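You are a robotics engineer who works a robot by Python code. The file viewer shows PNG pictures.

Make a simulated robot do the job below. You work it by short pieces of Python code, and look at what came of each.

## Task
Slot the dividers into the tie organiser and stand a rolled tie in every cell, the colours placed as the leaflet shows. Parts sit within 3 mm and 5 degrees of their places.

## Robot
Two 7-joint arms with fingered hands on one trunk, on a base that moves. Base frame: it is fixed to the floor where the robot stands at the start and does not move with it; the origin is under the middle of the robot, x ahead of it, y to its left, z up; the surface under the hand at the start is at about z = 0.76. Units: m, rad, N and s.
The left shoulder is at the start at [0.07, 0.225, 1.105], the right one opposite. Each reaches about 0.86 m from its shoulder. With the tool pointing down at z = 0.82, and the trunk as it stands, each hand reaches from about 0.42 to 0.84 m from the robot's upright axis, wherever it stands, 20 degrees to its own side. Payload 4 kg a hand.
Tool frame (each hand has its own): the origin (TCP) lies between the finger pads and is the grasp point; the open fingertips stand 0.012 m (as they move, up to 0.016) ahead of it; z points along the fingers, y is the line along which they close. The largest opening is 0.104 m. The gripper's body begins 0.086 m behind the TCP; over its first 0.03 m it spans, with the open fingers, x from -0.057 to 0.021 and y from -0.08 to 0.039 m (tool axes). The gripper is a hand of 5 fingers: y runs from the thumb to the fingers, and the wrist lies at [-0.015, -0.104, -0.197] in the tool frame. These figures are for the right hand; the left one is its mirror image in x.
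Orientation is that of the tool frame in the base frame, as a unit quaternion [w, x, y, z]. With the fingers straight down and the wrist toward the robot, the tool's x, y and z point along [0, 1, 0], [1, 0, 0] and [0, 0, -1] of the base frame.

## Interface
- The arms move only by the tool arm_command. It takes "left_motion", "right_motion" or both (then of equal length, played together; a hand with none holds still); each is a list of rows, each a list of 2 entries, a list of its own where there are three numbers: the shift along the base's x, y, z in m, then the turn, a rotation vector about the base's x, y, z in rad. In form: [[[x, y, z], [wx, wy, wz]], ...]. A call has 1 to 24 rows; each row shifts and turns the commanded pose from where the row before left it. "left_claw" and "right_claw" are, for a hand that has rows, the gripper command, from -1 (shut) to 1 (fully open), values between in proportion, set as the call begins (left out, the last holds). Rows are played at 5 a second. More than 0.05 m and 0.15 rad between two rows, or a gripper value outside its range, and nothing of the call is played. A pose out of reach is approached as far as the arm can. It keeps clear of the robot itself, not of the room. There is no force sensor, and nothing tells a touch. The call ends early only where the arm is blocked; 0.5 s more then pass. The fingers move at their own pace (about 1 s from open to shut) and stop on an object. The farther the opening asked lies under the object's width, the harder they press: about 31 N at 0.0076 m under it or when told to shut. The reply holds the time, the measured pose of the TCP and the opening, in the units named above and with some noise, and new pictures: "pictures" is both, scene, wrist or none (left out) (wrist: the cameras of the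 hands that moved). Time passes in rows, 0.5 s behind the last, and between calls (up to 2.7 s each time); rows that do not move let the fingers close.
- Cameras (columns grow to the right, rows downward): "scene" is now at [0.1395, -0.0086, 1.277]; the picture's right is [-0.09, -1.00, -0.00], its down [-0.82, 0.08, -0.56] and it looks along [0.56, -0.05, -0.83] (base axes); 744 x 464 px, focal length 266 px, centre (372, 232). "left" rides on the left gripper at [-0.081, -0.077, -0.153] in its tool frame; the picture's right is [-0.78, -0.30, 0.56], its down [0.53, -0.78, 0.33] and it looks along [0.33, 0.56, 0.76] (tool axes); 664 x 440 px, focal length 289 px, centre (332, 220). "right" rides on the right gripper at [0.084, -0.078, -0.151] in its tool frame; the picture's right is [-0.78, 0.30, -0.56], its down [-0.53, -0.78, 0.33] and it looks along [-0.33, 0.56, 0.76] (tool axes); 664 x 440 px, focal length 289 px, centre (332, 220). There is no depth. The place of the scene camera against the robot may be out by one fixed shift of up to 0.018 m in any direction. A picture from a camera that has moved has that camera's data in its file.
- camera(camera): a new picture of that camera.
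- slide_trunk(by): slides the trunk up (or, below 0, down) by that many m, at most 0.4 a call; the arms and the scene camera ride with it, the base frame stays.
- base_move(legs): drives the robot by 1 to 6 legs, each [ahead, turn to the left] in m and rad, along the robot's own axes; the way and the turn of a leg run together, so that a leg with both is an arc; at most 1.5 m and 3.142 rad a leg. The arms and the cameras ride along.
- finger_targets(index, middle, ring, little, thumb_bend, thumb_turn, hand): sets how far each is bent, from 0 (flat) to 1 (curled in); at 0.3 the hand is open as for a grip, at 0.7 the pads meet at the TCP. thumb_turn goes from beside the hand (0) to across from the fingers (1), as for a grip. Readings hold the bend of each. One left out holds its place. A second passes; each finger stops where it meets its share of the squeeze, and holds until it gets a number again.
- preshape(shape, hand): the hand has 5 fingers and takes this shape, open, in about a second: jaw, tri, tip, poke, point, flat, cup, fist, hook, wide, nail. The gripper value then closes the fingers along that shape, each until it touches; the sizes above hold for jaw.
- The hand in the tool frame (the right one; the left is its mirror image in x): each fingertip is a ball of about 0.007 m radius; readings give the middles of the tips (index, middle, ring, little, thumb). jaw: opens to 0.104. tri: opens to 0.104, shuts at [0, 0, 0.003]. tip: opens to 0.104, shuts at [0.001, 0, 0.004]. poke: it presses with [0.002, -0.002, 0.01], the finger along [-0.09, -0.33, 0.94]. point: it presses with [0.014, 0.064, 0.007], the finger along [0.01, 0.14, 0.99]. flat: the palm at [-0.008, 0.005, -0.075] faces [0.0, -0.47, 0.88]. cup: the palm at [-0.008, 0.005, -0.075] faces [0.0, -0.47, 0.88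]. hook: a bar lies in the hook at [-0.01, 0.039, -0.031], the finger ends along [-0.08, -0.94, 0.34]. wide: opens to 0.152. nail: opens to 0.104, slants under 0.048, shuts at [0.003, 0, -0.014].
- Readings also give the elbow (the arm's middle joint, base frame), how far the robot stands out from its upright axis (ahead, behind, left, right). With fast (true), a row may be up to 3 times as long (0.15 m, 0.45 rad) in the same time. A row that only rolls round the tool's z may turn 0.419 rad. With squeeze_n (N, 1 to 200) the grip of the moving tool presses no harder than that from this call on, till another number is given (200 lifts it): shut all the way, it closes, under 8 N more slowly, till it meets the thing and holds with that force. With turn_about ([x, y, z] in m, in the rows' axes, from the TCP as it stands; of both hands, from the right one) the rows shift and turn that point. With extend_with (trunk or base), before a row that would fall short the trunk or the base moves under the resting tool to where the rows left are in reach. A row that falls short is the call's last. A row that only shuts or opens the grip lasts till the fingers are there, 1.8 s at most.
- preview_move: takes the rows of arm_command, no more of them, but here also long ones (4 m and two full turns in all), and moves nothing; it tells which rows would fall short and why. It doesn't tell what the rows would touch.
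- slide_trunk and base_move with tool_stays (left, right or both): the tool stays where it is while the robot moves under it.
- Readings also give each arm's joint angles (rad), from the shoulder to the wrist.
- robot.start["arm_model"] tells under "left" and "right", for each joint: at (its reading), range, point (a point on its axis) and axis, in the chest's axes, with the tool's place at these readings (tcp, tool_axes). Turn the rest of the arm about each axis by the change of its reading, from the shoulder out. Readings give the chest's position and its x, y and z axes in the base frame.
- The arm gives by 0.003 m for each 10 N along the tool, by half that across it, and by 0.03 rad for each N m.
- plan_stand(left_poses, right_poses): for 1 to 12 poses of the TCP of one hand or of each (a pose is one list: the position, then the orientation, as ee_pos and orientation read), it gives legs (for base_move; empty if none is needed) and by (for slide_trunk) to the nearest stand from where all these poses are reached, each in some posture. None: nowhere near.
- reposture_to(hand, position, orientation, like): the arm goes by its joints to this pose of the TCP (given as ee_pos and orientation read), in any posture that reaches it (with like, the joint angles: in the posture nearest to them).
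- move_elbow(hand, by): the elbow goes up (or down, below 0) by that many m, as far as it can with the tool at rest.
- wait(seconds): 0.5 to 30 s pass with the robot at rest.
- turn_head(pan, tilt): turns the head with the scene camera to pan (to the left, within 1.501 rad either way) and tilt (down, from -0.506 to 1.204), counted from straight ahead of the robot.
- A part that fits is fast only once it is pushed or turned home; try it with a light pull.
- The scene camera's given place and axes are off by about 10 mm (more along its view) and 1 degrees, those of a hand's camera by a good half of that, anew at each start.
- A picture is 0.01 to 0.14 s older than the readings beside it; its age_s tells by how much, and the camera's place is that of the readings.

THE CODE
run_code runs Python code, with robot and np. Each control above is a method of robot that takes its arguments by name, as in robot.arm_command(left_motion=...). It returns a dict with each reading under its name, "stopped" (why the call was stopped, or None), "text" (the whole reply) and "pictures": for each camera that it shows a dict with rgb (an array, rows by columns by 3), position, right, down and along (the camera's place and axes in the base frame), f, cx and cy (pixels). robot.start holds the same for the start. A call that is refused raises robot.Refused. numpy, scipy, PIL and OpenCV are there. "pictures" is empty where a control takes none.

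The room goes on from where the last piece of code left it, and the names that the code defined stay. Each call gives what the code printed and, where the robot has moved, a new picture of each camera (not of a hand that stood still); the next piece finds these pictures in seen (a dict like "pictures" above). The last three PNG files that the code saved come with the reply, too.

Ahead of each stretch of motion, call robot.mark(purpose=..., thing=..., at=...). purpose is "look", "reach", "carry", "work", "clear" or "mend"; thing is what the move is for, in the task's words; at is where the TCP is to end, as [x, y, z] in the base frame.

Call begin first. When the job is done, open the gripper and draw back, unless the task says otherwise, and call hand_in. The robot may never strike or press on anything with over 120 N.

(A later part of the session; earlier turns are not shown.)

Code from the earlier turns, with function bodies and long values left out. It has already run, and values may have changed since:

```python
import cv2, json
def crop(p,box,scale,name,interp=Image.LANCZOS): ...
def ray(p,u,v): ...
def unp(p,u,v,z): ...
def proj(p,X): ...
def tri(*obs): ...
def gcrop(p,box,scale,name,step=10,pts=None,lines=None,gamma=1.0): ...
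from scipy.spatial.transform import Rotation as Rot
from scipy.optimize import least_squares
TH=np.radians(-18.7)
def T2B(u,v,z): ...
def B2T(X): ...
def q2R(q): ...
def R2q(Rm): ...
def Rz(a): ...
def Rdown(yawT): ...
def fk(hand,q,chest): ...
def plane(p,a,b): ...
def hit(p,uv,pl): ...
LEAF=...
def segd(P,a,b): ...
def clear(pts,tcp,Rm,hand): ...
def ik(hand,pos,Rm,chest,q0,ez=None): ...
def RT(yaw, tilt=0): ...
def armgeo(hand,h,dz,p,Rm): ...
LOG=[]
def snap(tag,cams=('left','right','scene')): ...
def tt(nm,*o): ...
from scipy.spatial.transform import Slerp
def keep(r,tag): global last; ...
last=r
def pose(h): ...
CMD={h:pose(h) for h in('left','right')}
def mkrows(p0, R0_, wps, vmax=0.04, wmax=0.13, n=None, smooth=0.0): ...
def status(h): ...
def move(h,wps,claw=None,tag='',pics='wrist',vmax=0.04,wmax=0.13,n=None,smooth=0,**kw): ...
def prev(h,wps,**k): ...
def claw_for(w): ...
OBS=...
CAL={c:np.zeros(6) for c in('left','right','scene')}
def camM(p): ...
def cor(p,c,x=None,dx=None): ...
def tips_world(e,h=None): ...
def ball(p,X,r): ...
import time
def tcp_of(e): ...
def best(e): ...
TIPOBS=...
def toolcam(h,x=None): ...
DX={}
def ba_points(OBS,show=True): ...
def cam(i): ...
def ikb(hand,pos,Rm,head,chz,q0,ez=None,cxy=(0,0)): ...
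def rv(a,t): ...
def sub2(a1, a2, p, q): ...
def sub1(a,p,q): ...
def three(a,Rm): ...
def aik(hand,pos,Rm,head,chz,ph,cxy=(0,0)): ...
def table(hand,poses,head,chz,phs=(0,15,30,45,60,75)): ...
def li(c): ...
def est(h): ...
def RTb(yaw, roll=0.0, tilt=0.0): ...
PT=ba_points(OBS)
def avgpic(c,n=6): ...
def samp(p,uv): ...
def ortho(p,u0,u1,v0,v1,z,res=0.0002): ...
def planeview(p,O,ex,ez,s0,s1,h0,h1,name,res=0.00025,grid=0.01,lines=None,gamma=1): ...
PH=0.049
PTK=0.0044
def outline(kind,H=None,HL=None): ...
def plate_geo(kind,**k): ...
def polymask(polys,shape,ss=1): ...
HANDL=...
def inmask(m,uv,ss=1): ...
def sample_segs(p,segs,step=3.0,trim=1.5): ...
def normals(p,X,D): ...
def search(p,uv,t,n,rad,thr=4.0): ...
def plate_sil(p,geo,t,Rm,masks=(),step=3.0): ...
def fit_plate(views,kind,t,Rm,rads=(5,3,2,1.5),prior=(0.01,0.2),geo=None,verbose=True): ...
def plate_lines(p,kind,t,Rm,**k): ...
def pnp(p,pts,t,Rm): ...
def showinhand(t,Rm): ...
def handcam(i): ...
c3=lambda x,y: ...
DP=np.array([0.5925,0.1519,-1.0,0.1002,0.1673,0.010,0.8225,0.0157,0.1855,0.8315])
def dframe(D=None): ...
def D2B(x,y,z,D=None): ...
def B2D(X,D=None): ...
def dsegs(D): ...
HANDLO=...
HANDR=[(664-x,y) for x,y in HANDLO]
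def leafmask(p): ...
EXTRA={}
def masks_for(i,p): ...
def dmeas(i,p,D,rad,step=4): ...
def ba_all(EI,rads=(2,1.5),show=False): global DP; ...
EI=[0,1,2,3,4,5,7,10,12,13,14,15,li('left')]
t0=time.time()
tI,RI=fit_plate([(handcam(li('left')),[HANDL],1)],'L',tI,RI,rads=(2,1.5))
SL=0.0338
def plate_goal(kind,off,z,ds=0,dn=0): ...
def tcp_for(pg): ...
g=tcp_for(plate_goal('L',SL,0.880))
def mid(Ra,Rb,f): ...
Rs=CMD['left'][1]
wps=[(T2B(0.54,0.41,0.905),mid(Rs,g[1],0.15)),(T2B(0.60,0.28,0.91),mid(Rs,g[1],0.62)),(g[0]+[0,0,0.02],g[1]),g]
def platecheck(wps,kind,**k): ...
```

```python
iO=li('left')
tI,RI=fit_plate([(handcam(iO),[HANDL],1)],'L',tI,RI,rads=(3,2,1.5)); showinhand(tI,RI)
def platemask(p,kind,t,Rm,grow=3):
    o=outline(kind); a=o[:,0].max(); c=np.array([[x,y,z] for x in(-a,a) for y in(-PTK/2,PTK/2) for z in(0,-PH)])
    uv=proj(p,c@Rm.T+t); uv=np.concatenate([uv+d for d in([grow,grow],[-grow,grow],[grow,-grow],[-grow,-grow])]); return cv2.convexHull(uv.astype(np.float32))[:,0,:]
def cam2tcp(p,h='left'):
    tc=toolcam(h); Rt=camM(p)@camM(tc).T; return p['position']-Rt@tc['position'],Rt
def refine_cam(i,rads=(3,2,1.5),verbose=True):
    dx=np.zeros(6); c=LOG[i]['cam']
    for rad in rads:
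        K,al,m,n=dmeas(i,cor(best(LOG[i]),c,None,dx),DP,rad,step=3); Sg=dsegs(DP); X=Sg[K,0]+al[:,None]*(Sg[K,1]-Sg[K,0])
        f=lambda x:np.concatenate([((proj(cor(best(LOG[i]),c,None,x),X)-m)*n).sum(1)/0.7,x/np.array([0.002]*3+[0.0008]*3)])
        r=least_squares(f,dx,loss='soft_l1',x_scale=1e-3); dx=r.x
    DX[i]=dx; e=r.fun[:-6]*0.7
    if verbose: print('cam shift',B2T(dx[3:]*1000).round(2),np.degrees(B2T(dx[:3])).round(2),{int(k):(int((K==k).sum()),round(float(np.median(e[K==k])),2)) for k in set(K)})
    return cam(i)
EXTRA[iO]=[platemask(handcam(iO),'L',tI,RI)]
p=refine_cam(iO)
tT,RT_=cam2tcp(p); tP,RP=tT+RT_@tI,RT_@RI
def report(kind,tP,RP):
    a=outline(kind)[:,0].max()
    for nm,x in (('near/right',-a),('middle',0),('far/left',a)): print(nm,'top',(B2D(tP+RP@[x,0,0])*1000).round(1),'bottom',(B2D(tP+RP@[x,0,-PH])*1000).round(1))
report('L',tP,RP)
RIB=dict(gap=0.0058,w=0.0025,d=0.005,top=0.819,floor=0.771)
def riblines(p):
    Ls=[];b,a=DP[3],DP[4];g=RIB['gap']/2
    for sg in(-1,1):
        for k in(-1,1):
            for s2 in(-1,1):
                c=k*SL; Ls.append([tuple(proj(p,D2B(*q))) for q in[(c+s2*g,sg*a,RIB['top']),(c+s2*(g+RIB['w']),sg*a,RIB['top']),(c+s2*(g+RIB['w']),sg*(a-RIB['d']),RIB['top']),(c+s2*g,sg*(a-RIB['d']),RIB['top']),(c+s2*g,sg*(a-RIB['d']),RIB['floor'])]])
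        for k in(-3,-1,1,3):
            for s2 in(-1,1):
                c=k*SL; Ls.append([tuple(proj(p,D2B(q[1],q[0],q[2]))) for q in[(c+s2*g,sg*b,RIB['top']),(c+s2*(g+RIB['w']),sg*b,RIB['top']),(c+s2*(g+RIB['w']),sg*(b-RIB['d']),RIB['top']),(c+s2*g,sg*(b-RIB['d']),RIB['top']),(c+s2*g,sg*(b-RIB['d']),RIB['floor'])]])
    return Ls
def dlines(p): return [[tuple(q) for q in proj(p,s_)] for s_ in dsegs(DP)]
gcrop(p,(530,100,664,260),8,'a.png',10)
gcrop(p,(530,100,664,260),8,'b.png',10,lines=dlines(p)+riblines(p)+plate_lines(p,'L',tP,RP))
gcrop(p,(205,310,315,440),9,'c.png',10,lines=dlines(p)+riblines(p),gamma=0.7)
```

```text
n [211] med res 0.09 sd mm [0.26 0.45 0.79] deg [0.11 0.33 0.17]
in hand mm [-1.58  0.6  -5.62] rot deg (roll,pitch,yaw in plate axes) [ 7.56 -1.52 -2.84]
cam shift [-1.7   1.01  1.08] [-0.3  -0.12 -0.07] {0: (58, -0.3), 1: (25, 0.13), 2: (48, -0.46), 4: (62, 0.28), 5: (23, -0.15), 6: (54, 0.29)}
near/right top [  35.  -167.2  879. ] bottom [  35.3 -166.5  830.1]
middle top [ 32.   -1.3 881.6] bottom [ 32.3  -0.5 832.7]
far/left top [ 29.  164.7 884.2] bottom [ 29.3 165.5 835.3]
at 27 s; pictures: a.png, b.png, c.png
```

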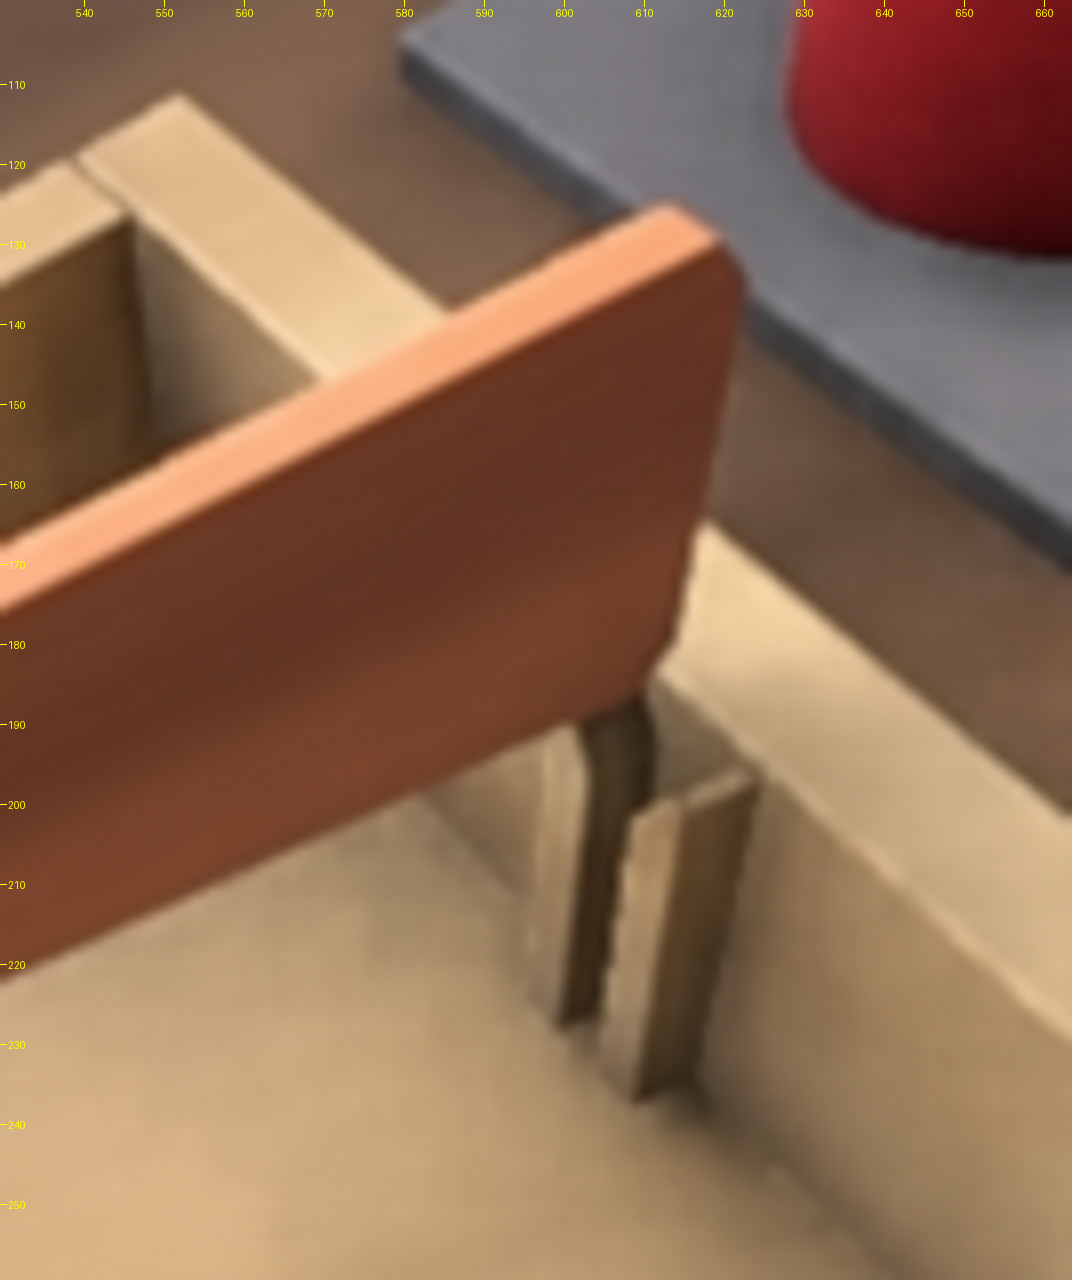

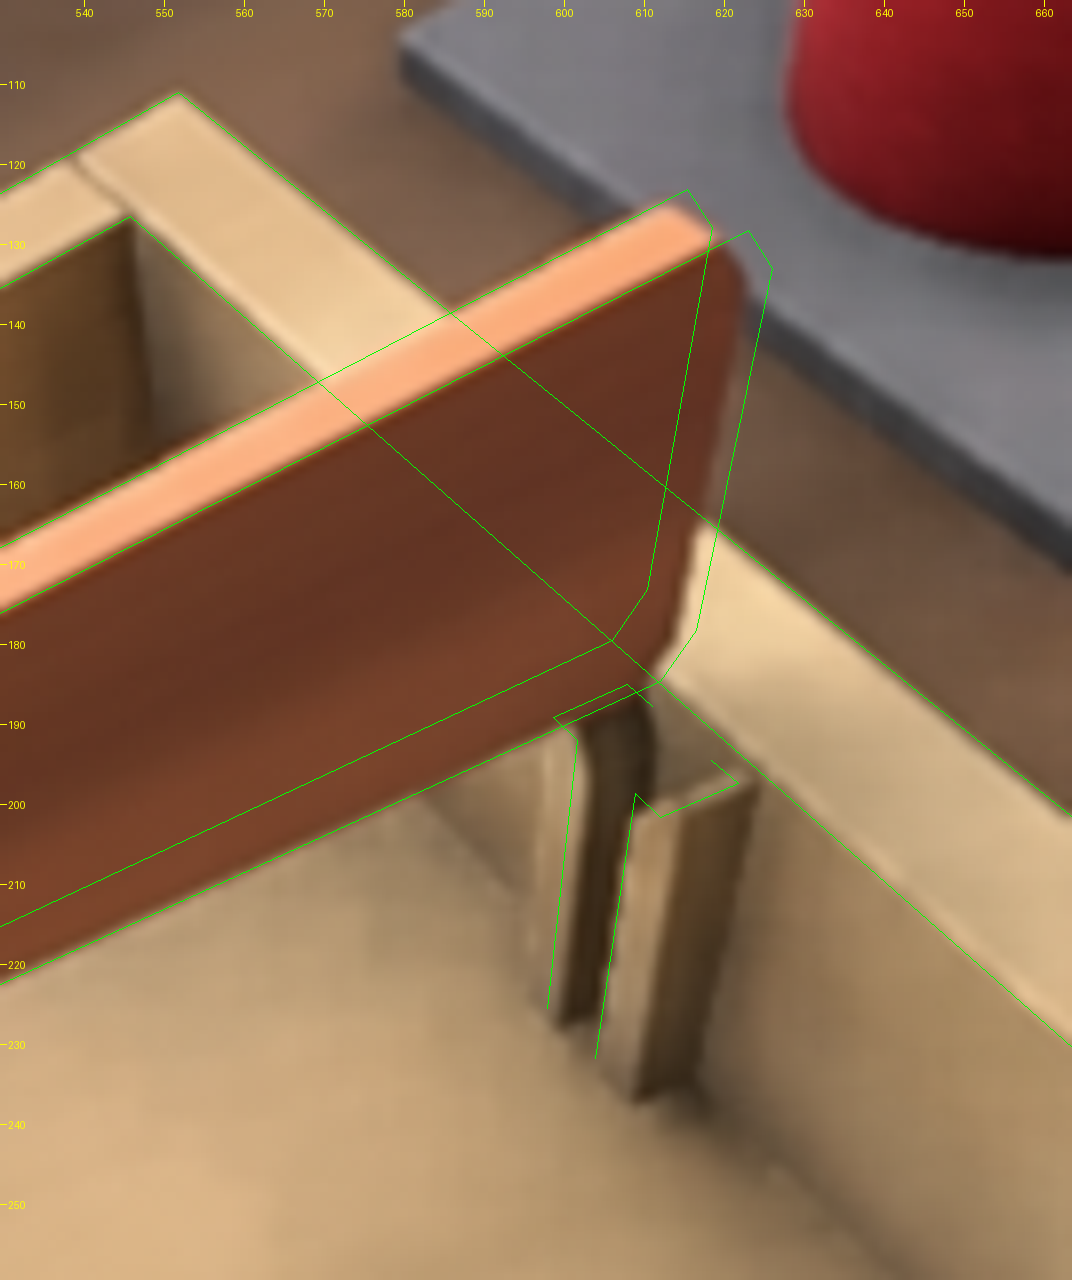

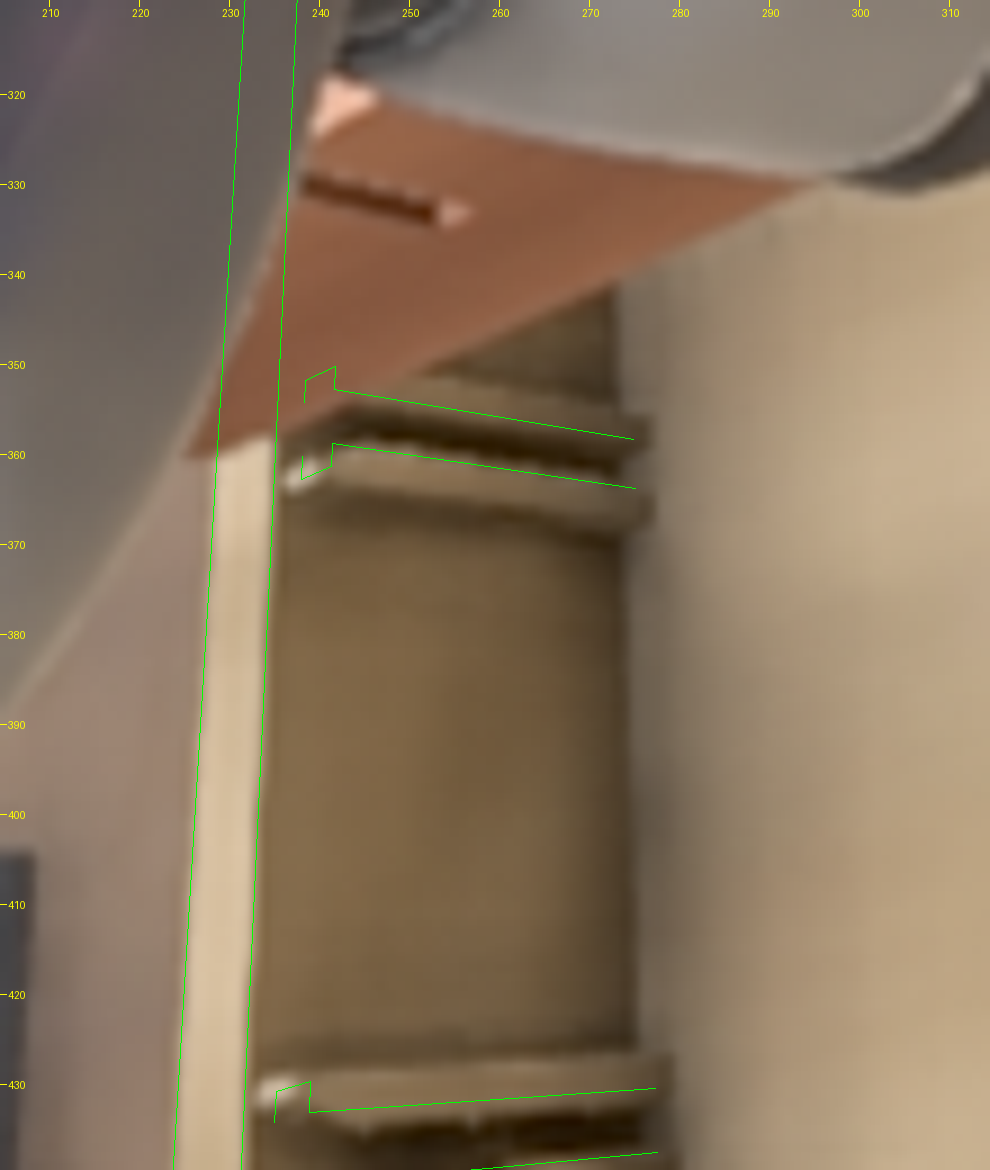

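```python
def plate_sil(p,geo,t,Rm,masks=(),step=3.0):
    E,F=geo; c=Rm.T@(p['position']-t)
    sil=[(Rm@a+t,Rm@b+t) for a,b,n1,n2 in E if ((c-a)@n1>0)!=((c-a)@n2>0)]
    X,D,K=sample_segs(p,sil,step,trim=1.0); uv,tt_,n=normals(p,X,D); sh=np.asarray(p['rgb']).shape
    m=polymask([proj(p,f_@Rm.T+t) for f_ in F],sh,4)
    ok=inmask(m,uv+n,4)!=inmask(m,uv-n,4)
    if len(masks): ok&=~inmask(polymask(masks,sh),uv)
    return X[ok],uv[ok],tt_[ok],n[ok]
hc=handcam(iO); c8=lambda x,y:(x/8+529.5,y/8+99.5); c9=lambda x,y:(x/9+204.5,y/9+309.5)
pts=[((-0.1642,-PTK/2,0),c8(668,203)),((-0.1642,PTK/2,0),c8(720,238)),((-0.166,PTK/2,-0.044),c8(678,640)),((-0.1642,PTK/2,-0.049),c8(640,695)),((0.10125,PTK/2,-0.0245),c9(470,213)),((0.1642,PTK/2,-0.049),c9(215,460))]
t_,R_=pnp(hc,pts,tI,RI); showinhand(t_,R_)
tI,RI=fit_plate([(hc,[HANDL],1)],'L',t_,R_,rads=(2.5,2,1.5,1.5)); showinhand(tI,RI)
tP,RP=tT+RT_@tI,RT_@RI; report('L',tP,RP)
gcrop(p,(200,100,650,380),3.1,'a.png',20,lines=plate_lines(p,'L',tP,RP))
iS=avgpic('scene'); iR=avgpic('right')
gcrop(cam(iS),(325,175,480,255),9,'b.png',10,lines=plate_lines(cam(iS),'L',tP,RP)[:1])
gcrop(cam(iR),(0,0,240,190),5.5,'c.png',10,lines=plate_lines(cam(iR),'L',tP,RP)[:1])
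```

```text
pnp res [-0.5 -0.   0.3  0.4 -0.1  0.1  0.4 -0.5  0.  -0.2 -0.1  0.2]
in hand mm [-3.18  2.43 -2.54] rot deg (roll,pitch,yaw in plate axes) [ 8.78 -2.39 -2.53]
n [224] med res 0.09 sd mm [0.15 0.28 0.48] deg [0.09 0.19 0.1 ]
in hand mm [-1.43  1.08 -4.84] rot deg (roll,pitch,yaw in plate axes) [ 7.85 -1.92 -2.67]
near/right top [  36.2 -167.   877.2] bottom [  36.2 -165.9  828.3]
middle top [ 32.6  -1.1 880.9] bottom [ 32.6  -0.  831.9]
far/left top [ 29.  164.8 884.6] bottom [ 29.  165.9 835.6]
at 27 s; pictures: a.png, b.png, c.png
```

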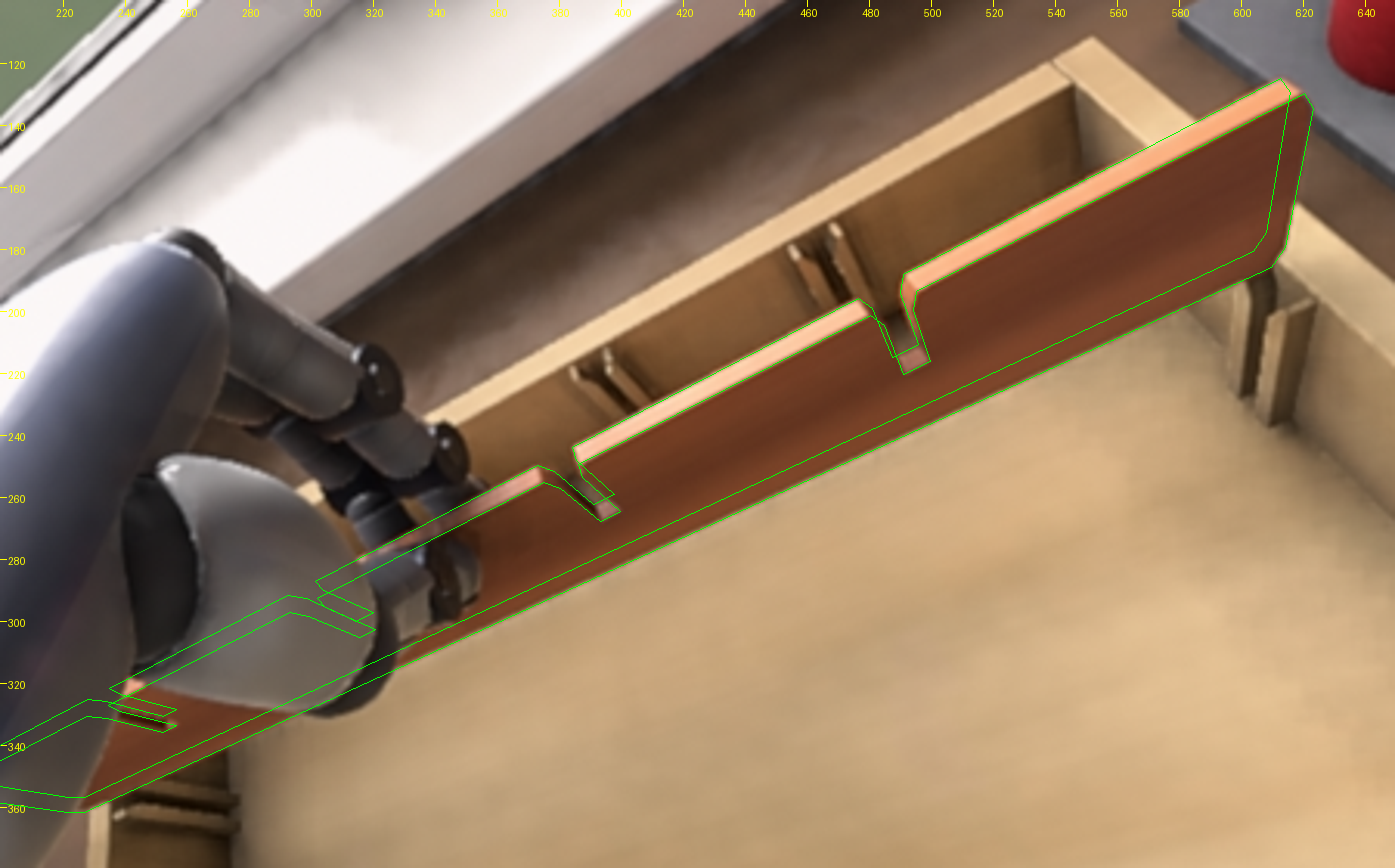

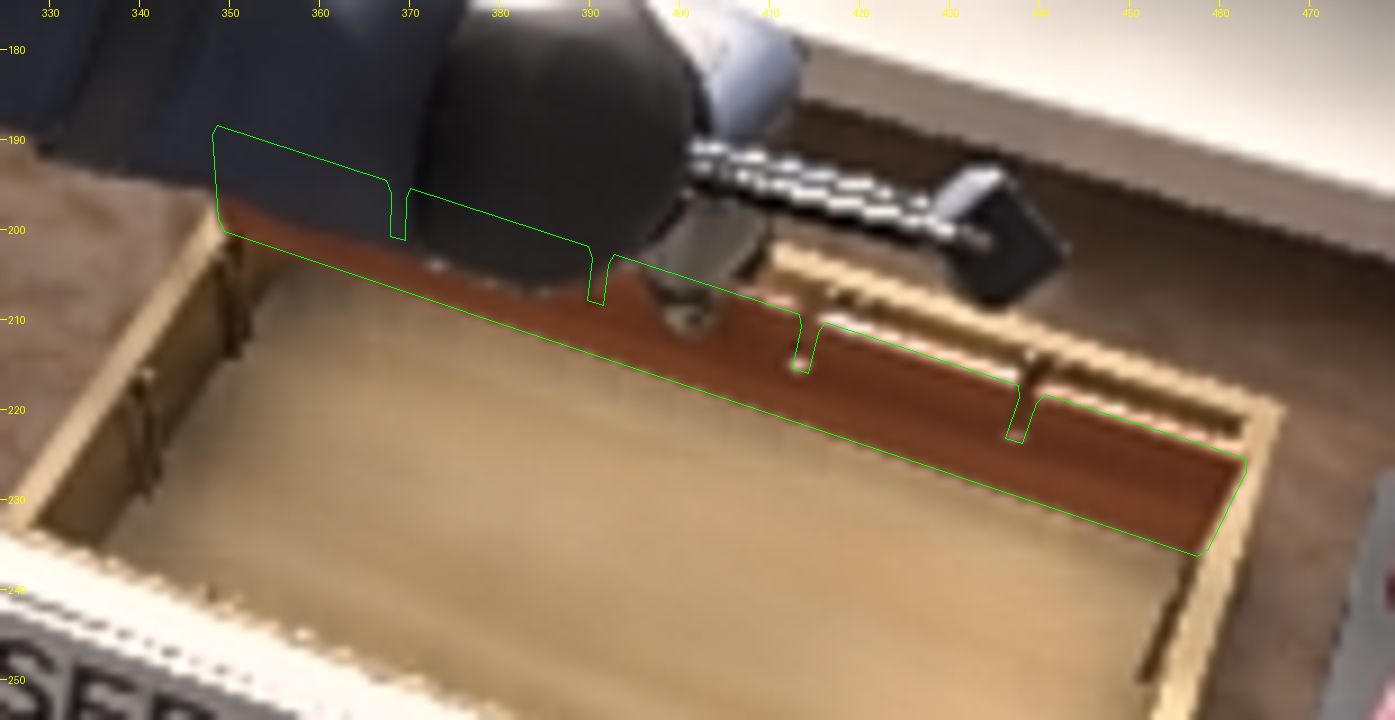

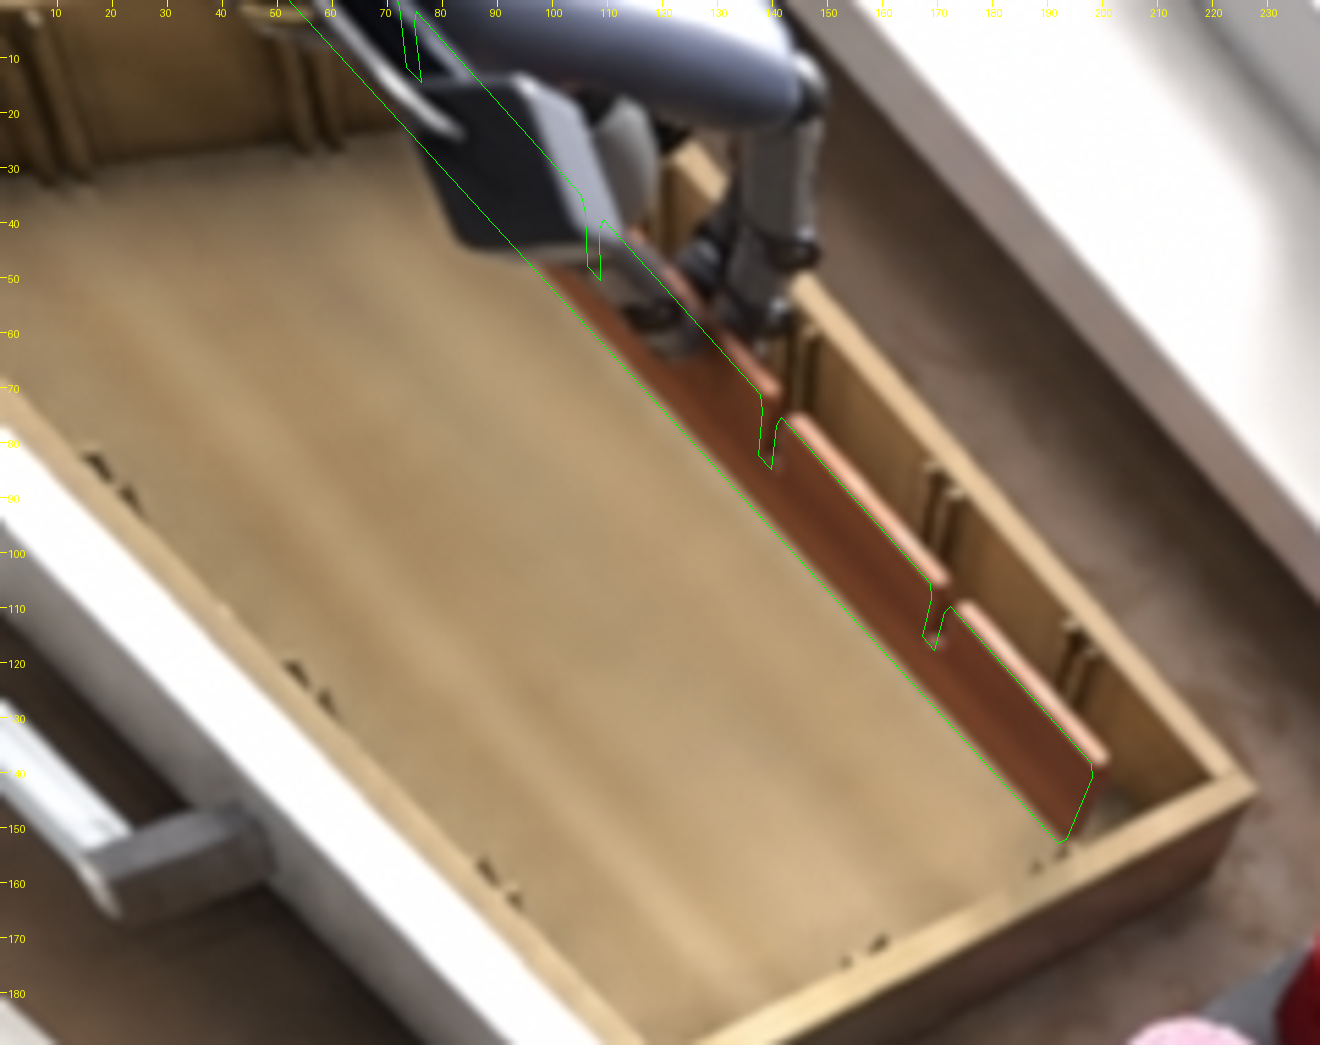

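```python
print(last['left_fingertips'])
EI=EI+[iO]; ba_all(EI,rads=(1.5,))
p=cam(iO)
def onplane(p,uv,axis,val):
    o,d=ray(p,*uv); o2=B2D(o); d2=B2D(o+d)-o2; return o2+d2*(val-o2[axis])/d2[axis]
for dd in (0.004,0.005,0.006):
    print('d',dd)
    for nm,uv in dict(bi_t=(602.8,201),bi_b=(599.3,227.8),bo_t=(597.3,196),fi_t=(608.2,203),fi_b=(604.3,230),fo_t=(614.6,200.3),fo_b=(609,237.2)).items(): print('  ',nm,(onplane(p,uv,1,-DP[4]+dd)*1000).round(1))
for uv in ((624.3,197),(616.5,235),(611.3,195)): print('wall',(onplane(p,uv,1,-DP[4])*1000).round(1))
for nm,uv in dict(bo=(262,352.4),bi=(262,357.2),fi=(262,361.6),fo=(262,365.6),f2o=(262,427.8),f2i=(262,433)).items(): print('left',nm,(onplane(p,uv,1,DP[4]-0.005)*1000).round(1))
print('floor',(onplane(p,(274.5,400),1,DP[4])*1000).round(1))
hc=handcam(iO); tI,RI=fit_plate([(hc,[HANDL],1)],'L',tI,RI,rads=(2,1.5)); showinhand(tI,RI)
p=refine_cam(iO); tT,RT_=cam2tcp(p); tP,RP=tT+RT_@tI,RT_@RI; report('L',tP,RP)
```

```text
[[-0.0101, 0.0057, 0.0039], [0.0089, 0.0054, 0.0028], [0.0246, -0.0036, -0.0654], [0.0378, -0.0046, -0.0695], [-0.0003, -0.0055, 0.002]]
left [-0.02 -0.13 -0.34] [ -5.1  -4.3 -11.1] sd [0.08 0.07 0.12] [0.4 0.5 1.1]
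right [0.17 0.21 0.35] [10.1 -1.1 -3.5] sd [0.13 0.16 0.13] [1.9 1.4 1.7]
scene [0.08 0.19 0.32] [-2.3  0.5 10.9] sd [0.13 0.17 0.14] [2.2 1.6 1.8]
DP [ 0.5925  0.152  -0.7514  0.0999  0.1677  0.01    0.8229  0.016   0.1859  0.8312] 
sd [0.0007 0.0006 0.1373 0.0002 0.0003 0.0001 0.0009 0.0001 0.0005 0.0009]
0 start scene (100, [-0.02, -0.27, 0.13, None, -0.08, -0.24, -0.15, None, None, None, None]) [ 0.5 -0.   0. ] [ 0.06 -0.01 -0.03]
1 start right (265, [0.09, None, 0.1, -0.07, -0.04, None, -0.1, -0.14, 0.16, None, None]) [-0.  -0.1  0.1] [-0.03 -0.01  0.  ]
2 start left (441, [-0.06, 0.06, -0.11, 0.04, 0.02, 0.06, 0.23, 0.13, -0.2, None, None]) [ 0.2 -0.5 -0.4] [0.01 0.01 0.03]
3 up left (421, [0.04, -0.04, 0.01, -0.06, -0.02, 0.11, 0.03, 0.04, 0.08, None, None]) [-0.  -0.2 -0.6] [-0.02  0.03 -0.  ]
4 up right (276, [0.15, None, 0.11, -0.09, -0.11, None, -0.24, -0.06, 0.12, None, None]) [ 0.  -0.1  0.1] [ 0.01 -0.03 -0.02]
5 up scene (150, [0.02, -0.16, 0.24, 0.2, -0.07, -0.09, -0.05, -0.32, None, None, None]) [ 0.3  0.1 -0.4] [ 0.02 -0.02  0.03]
7 L_a left (381, [0.07, -0.17, 0.07, 0.02, 0.01, 0.27, -0.1, 0.12, -0.1, None, None]) [-0.2  0.2  0.4] [-0.02 -0.02 -0.  ]
10 L_c left (158, [0.14, None, 0.25, -0.1, -0.05, None, -0.29, 0.03, 0.08, None, None]) [ 0.   0.7 -0.3] [ 0.03 -0.03  0.02]
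12 head scene (154, [0.1, -0.08, 0.11, 0.21, 0.02, -0.0, -0.1, -1.12, None, None, None]) [-0.9 -0.1  0.3] [-0.08  0.01 -0.  ]
13 L_d left (154, [0.16, None, 0.27, -0.08, -0.03, None, -0.24, 0.01, 0.06, None, None]) [-0. -0. -0.] [-0.01 -0.01  0.05]
14 L_d right (271, [0.11, None, 0.12, -0.09, -0.13, None, -0.15, 0.0, 0.08, None, None]) [-0.   0.2 -0.1] [0.03 0.03 0.01]
15 L1_hover left (189, [0.09, None, 0.35, None, -0.14, None, -0.41, -0.01, 0.03, None, None]) [-0.   0.   0.2] [ 0.01 -0.01 -0.01]
18 L1_lift left (210, [0.1, None, 0.31, -0.11, -0.12, None, -0.29, 0.1, 0.04, None, None]) [ 0.3 -0.3  0.1] [ 0.   -0.02 -0.05]
20 L1_over left (200, [-0.25, 0.08, -0.32, None, 0.24, -0.06, 0.26, None, None, None, None]) [-0.3  0.2  0.5] [-0.12 -0.01 -0.01]
d 0.004
   bi_t [  36.7 -163.7  807. ]
   bi_b [  37.  -163.7  765.9]
   bo_t [  41.4 -163.7  806.7]
   fi_t [  32.5 -163.7  810.6]
   fi_b [  32.4 -163.7  770.5]
   fo_t [  28.3 -163.7  820.1]
   fo_b [  27.7 -163.7  767. ]
d 0.005
   bi_t [  35.4 -162.7  809.9]
   bi_b [  35.7 -162.7  769.4]
   bo_t [  40.1 -162.7  809.6]
   fi_t [  31.2 -162.7  813.5]
   fi_b [  31.2 -162.7  773.9]
   fo_t [  27.2 -162.7  822.9]
   fo_b [  26.5 -162.7  770.5]
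d 0.006
   bi_t [  34.1 -161.7  812.9]
   bi_b [  34.4 -161.7  772.9]
   bo_t [  38.7 -161.7  812.6]
   fi_t [  30.  -161.7  816.4]
   fi_b [  29.9 -161.7  777.3]
   fo_t [  26.  -161.7  825.6]
   fo_b [  25.3 -161.7  773.9]
wall [  27.2 -167.7  821.6]
wall [  26.9 -167.7  768. ]
wall [  36.  -167.7  811.5]
left bo [ 41.1 162.7 790.7]
left bi [ 36.  162.7 790.8]
left fi [ 31.5 162.7 790.8]
left fo [ 27.5 162.7 790.8]
left f2o [-27.8 162.7 791.4]
left f2i [-31.9 162.7 791.5]
floor [ -3.3 167.7 768.4]
n [224] med res 0.09 sd mm [0.15 0.28 0.48] deg [0.09 0.19 0.1 ]
in hand mm [-1.77  0.88 -5.36] rot deg (roll,pitch,yaw in plate axes) [ 7.83 -1.9  -2.56]
cam shift [-0.65  0.54  0.67] [-0.19 -0.08 -0.03] {0: (58, -0.24), 1: (25, 0.05), 2: (47, -0.32), 4: (62, 0.22), 5: (23, -0.08), 6: (53, 0.21)}
near/right top [  36.4 -167.4  877.2] bottom [  36.3 -166.2  828.2]
middle top [ 32.7  -1.4 881.1] bottom [ 32.7  -0.3 832.1]
far/left top [ 29.  164.5 885.1] bottom [ 29.  165.6 836.1]
at 27 s; pictures: none, as the robot has not moved
```

```python
SL=0.0338; ZS=0.8175
def cmd_for(pg):
    # commanded TCP pose that takes the plate from its measured pose to pg
    dR=pg[1]@RP.T; c,Rc=CMD['left']; return pg[0]+dR@(c-tP),dR@Rc
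def measure(kind,rads=(3,2,1.5,1.5),show=True,extra=()):
    global tI,RI,tP,RP,pC
    i=avgpic('left',4); hc=handcam(i)
    tI,RI=fit_plate([(hc,[HANDL]+list(extra),1)],kind,tI,RI,rads=rads); showinhand(tI,RI)
    EXTRA[i]=[platemask(hc,kind,tI,RI)]
    pC=refine_cam(i); tT,RT_=cam2tcp(pC); tP,RP=tT+RT_@tI,RT_@RI; report(kind,tP,RP)
    print('tcp seen - cmd',B2T(tT-CMD['left'][0])*1000,np.degrees(B2T(Rot.from_matrix(RT_@CMD['left'][1].T).as_rotvec())).round(2))
    if show: gcrop(pC,(200,90,664,400),3,'a.png',20,lines=plate_lines(pC,kind,tP,RP)+dlines(pC))
    return i
g=cmd_for(plate_goal('L',SL,0.8255+PH))
r=move('left',[g],tag='L1_al',n=3)
i=measure('L')
gcrop(pC,(550,110,664,260),8,'b.png',10); gcrop(pC,(205,310,315,400),9,'c.png',10,gamma=0.7)
```

```text
left T [0.6262 0.1542 0.8687] err [0.1 0.1 0.3] rot err deg [ 0.21 -0.2   0.3 ] open 0.0 
   elbow [0.3605 0.4167 1.1833] leaf clr [0.161 0.116 0.138 0.169] q [1.253, 0.935, -1.806, 1.778, 0.37, -0.963, 1.644] chest z 1.2551 stopped None
n [224] med res 0.1 sd mm [0.16 0.3  0.52] deg [0.09 0.21 0.11]
in hand mm [-1.87  0.9  -5.24] rot deg (roll,pitch,yaw in plate axes) [ 7.9  -2.09 -2.49]
cam shift [-1.23  0.17  0.3 ] [-0.16 -0.04 -0.08] {0: (59, -0.25), 1: (25, 0.07), 2: (52, -0.32), 4: (63, 0.2), 5: (20, -0.07), 6: (62, 0.21)}
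near/right top [  33.  -164.7  872.8] bottom [  33.1 -164.5  823.8]
middle top [ 33.2   1.3 873.6] bottom [ 33.3   1.5 824.6]
far/left top [ 33.3 167.3 874.3] bottom [ 33.4 167.5 825.3]
tcp seen - cmd [-0.6299  0.3396 -0.2544] [ 0.08 -0.26  0.14]
at 28 s; pictures: scene, left, a.png, b.png, c.png
```

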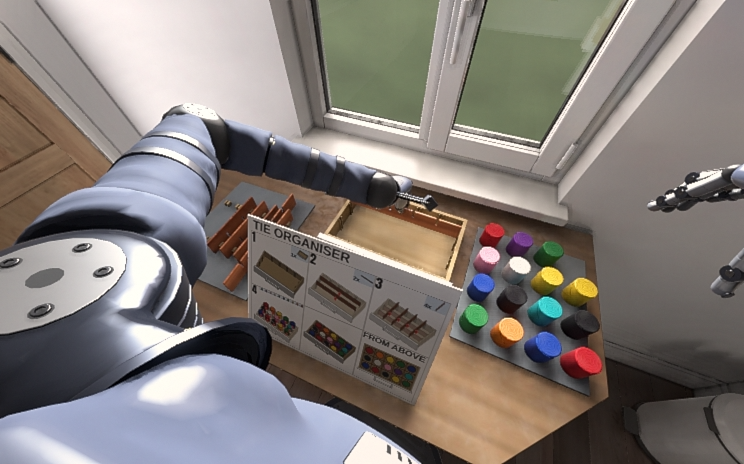

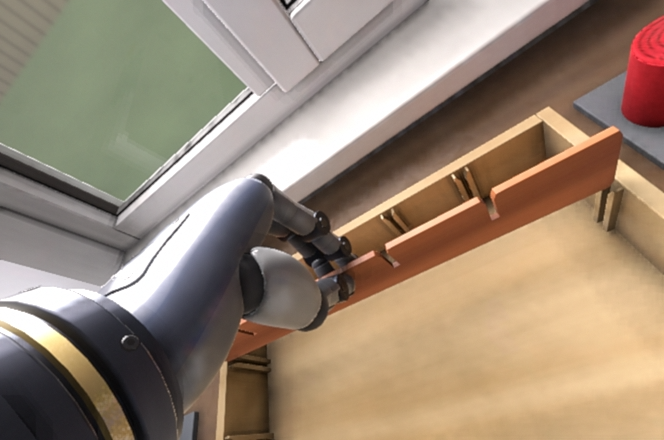

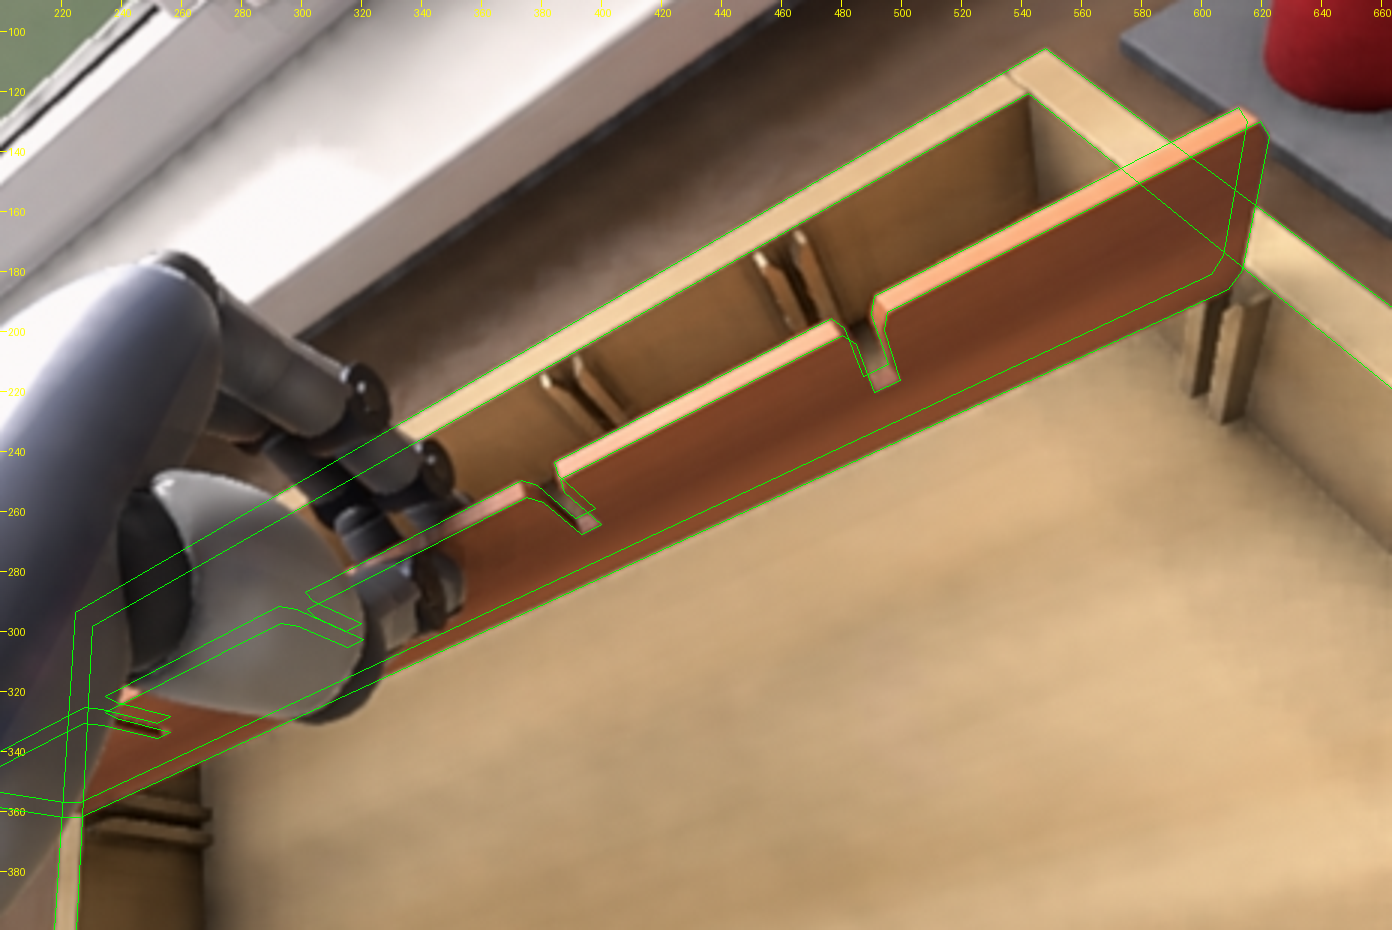

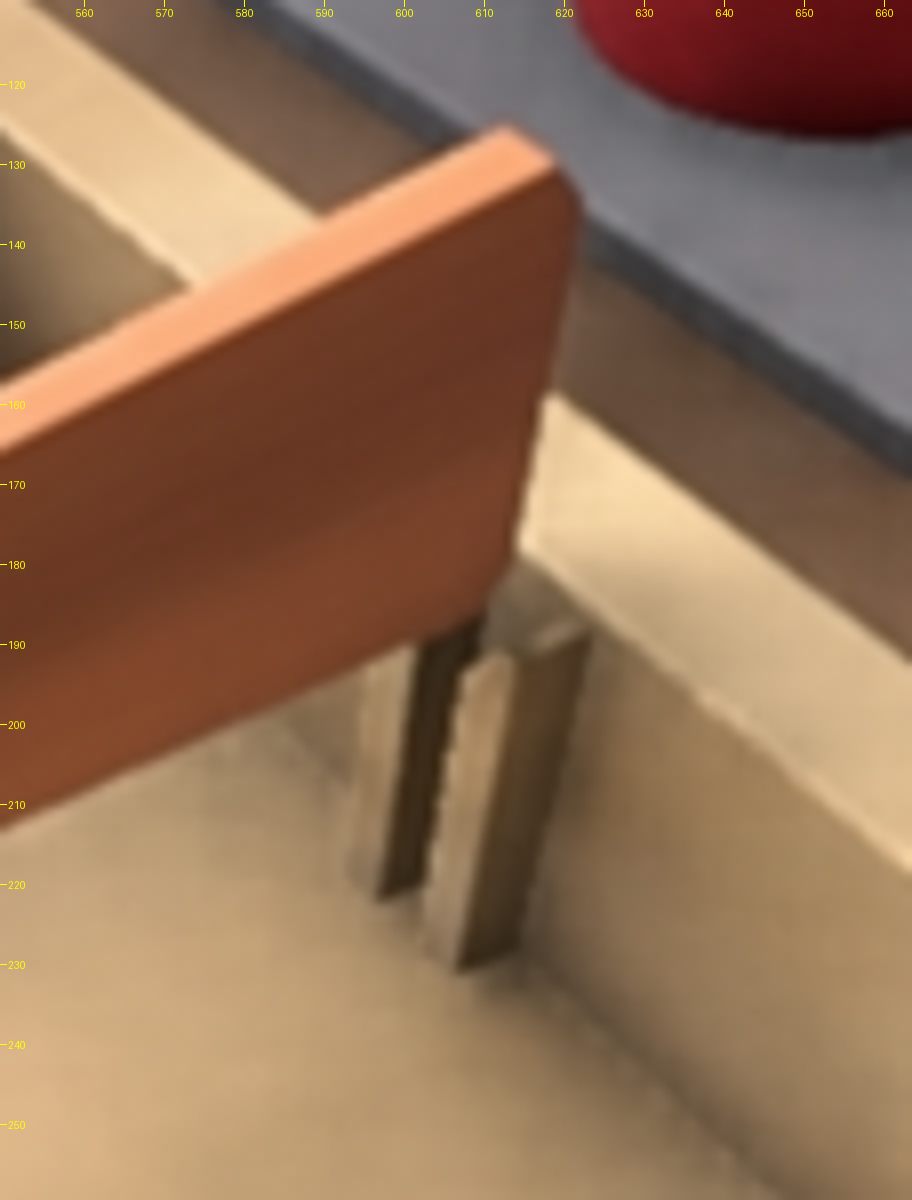

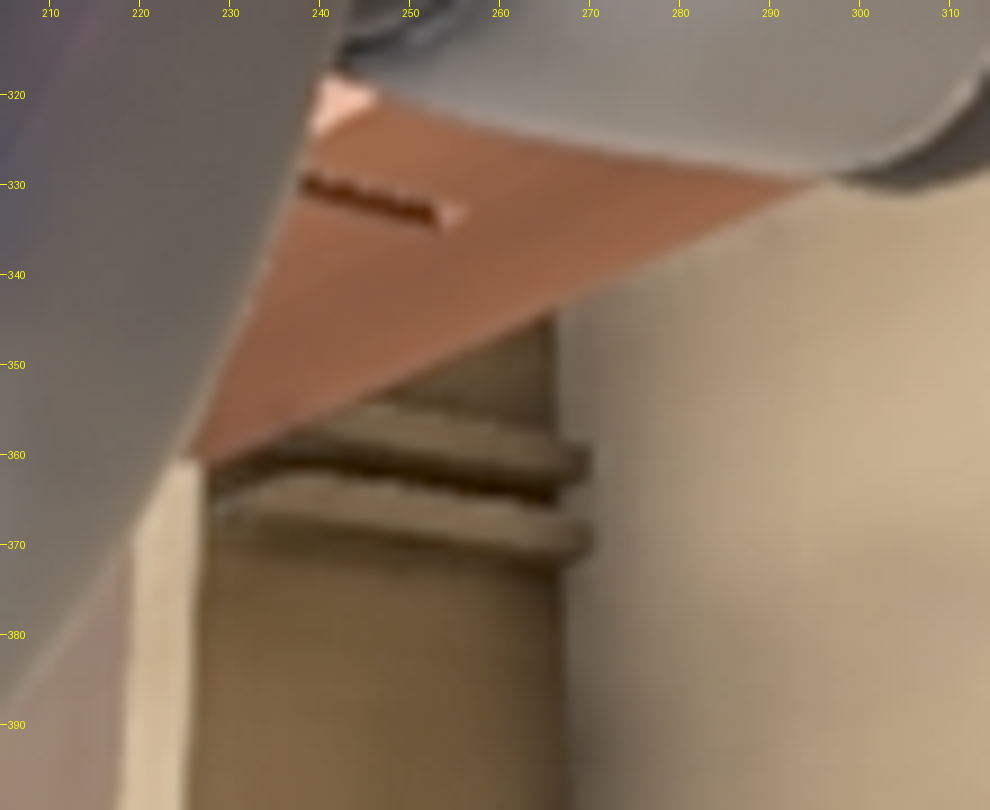

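```python
g0=cmd_for(plate_goal('L',SL,0.8235+PH)); g1=cmd_for(plate_goal('L',SL,0.797+PH))
r=move('left',[g0,g1],tag='L1_in1',vmax=0.006)
i=measure('L')
```

```text
left T [0.6265 0.1531 0.8401] err [-0.3  0.3 -0.8] rot err deg [-0.04 -0.06  0.04] open 0.0 
   elbow [0.3603 0.4102 1.175 ] leaf clr [0.148 0.103 0.137 0.174] q [1.215, 0.902, -1.831, 1.717, 0.319, -0.92, 1.698] chest z 1.2538 stopped None
n [221] med res 0.07 sd mm [0.12 0.35 0.61] deg [0.11 0.21 0.11]
in hand mm [-1.73  0.87 -5.36] rot deg (roll,pitch,yaw in plate axes) [ 8.16 -2.27 -2.33]
cam shift [-1.4   0.42  0.45] [-0.16 -0.05 -0.03] {0: (61, -0.23), 1: (9, 0.1), 2: (69, -0.27), 4: (64, 0.22), 6: (73, 0.21)}
near/right top [  33.4 -166.   846.4] bottom [  33.  -166.   797.4]
middle top [ 33.3   0.  846.2] bottom [ 32.9  -0.1 797.2]
far/left top [ 33.3 166.  845.9] bottom [ 32.9 165.9 796.9]
tcp seen - cmd [-1.0763  0.1989 -0.1789] [-0.16 -0.07 -0.01]
at 30 s; pictures: scene, left, a.png
```

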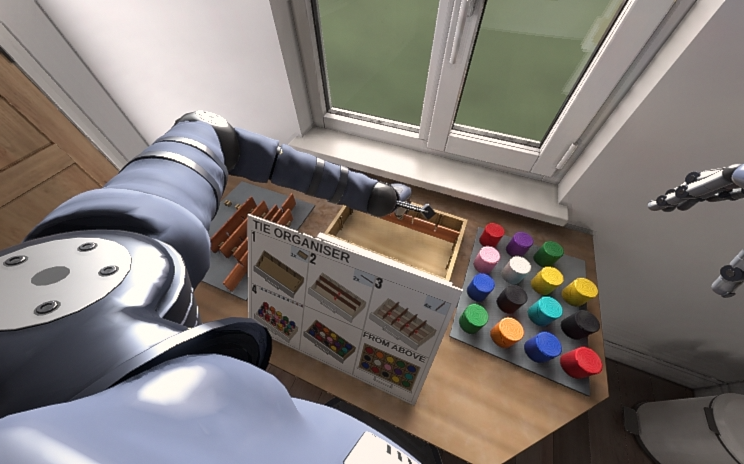

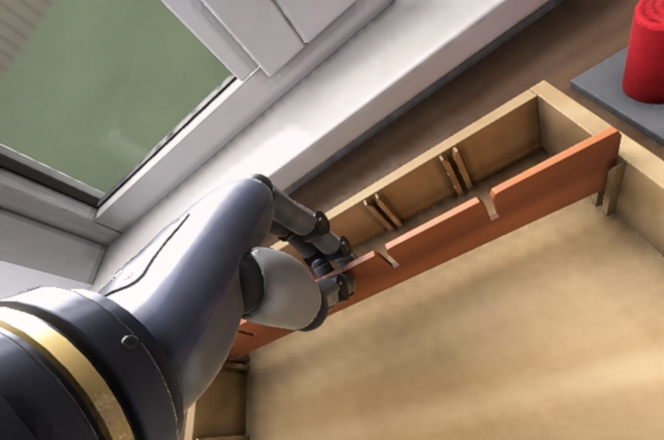

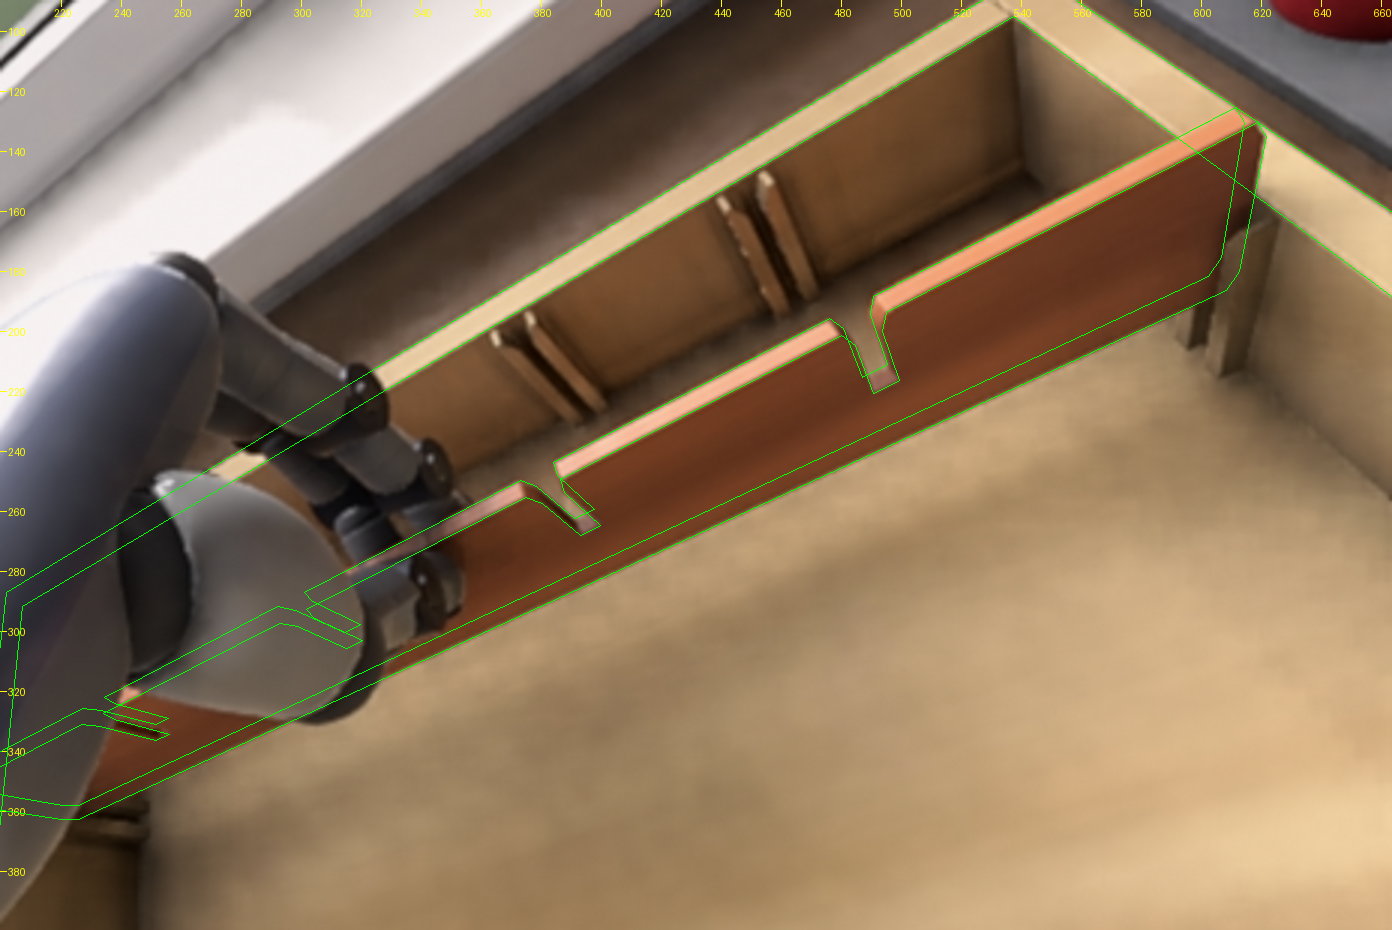

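```python
robot.mark(purpose='work',thing='first long divider',at=(CMD['left'][0]-[0,0,0.030]).tolist())
c,Rc=CMD['left']
r=move('left',[(c+T2B(0.0003,0,-0.0302),Rc)],tag='L1_home',vmax=0.007)
i=measure('L')
```

```text
left T [0.6263 0.1512 0.8136] err [-0.7 -1.7  2.9] rot err deg [-0.03 -0.21  0.3 ] open 0.0 
   elbow [0.3647 0.3986 1.1566] leaf clr [0.132 0.089 0.14  0.182] q [1.148, 0.864, -1.82, 1.646, 0.26, -0.887, 1.737] chest z 1.2543 stopped None
n [216] med res 0.15 sd mm [0.12 0.4  0.68] deg [0.14 0.24 0.12]
in hand mm [-1.75  0.51 -5.58] rot deg (roll,pitch,yaw in plate axes) [ 7.98 -2.87 -2.18]
cam shift [-2.94  0.99  1.25] [-0.   -0.09 -0.08] {0: (62, -0.2), 2: (87, -0.11), 4: (66, 0.17), 6: (80, 0.05)}
near/right top [  32.9 -166.6  817.8] bottom [  32.8 -166.   768.8]
middle top [ 31.7  -0.7 819.8] bottom [ 31.7  -0.1 770.8]
far/left top [ 30.5 165.3 821.8] bottom [ 30.5 165.9 772.8]
tcp seen - cmd [-2.5698 -0.4134  3.4484] [ 0.02 -0.29  0.19]
at 31 s; pictures: scene, left, a.png
```

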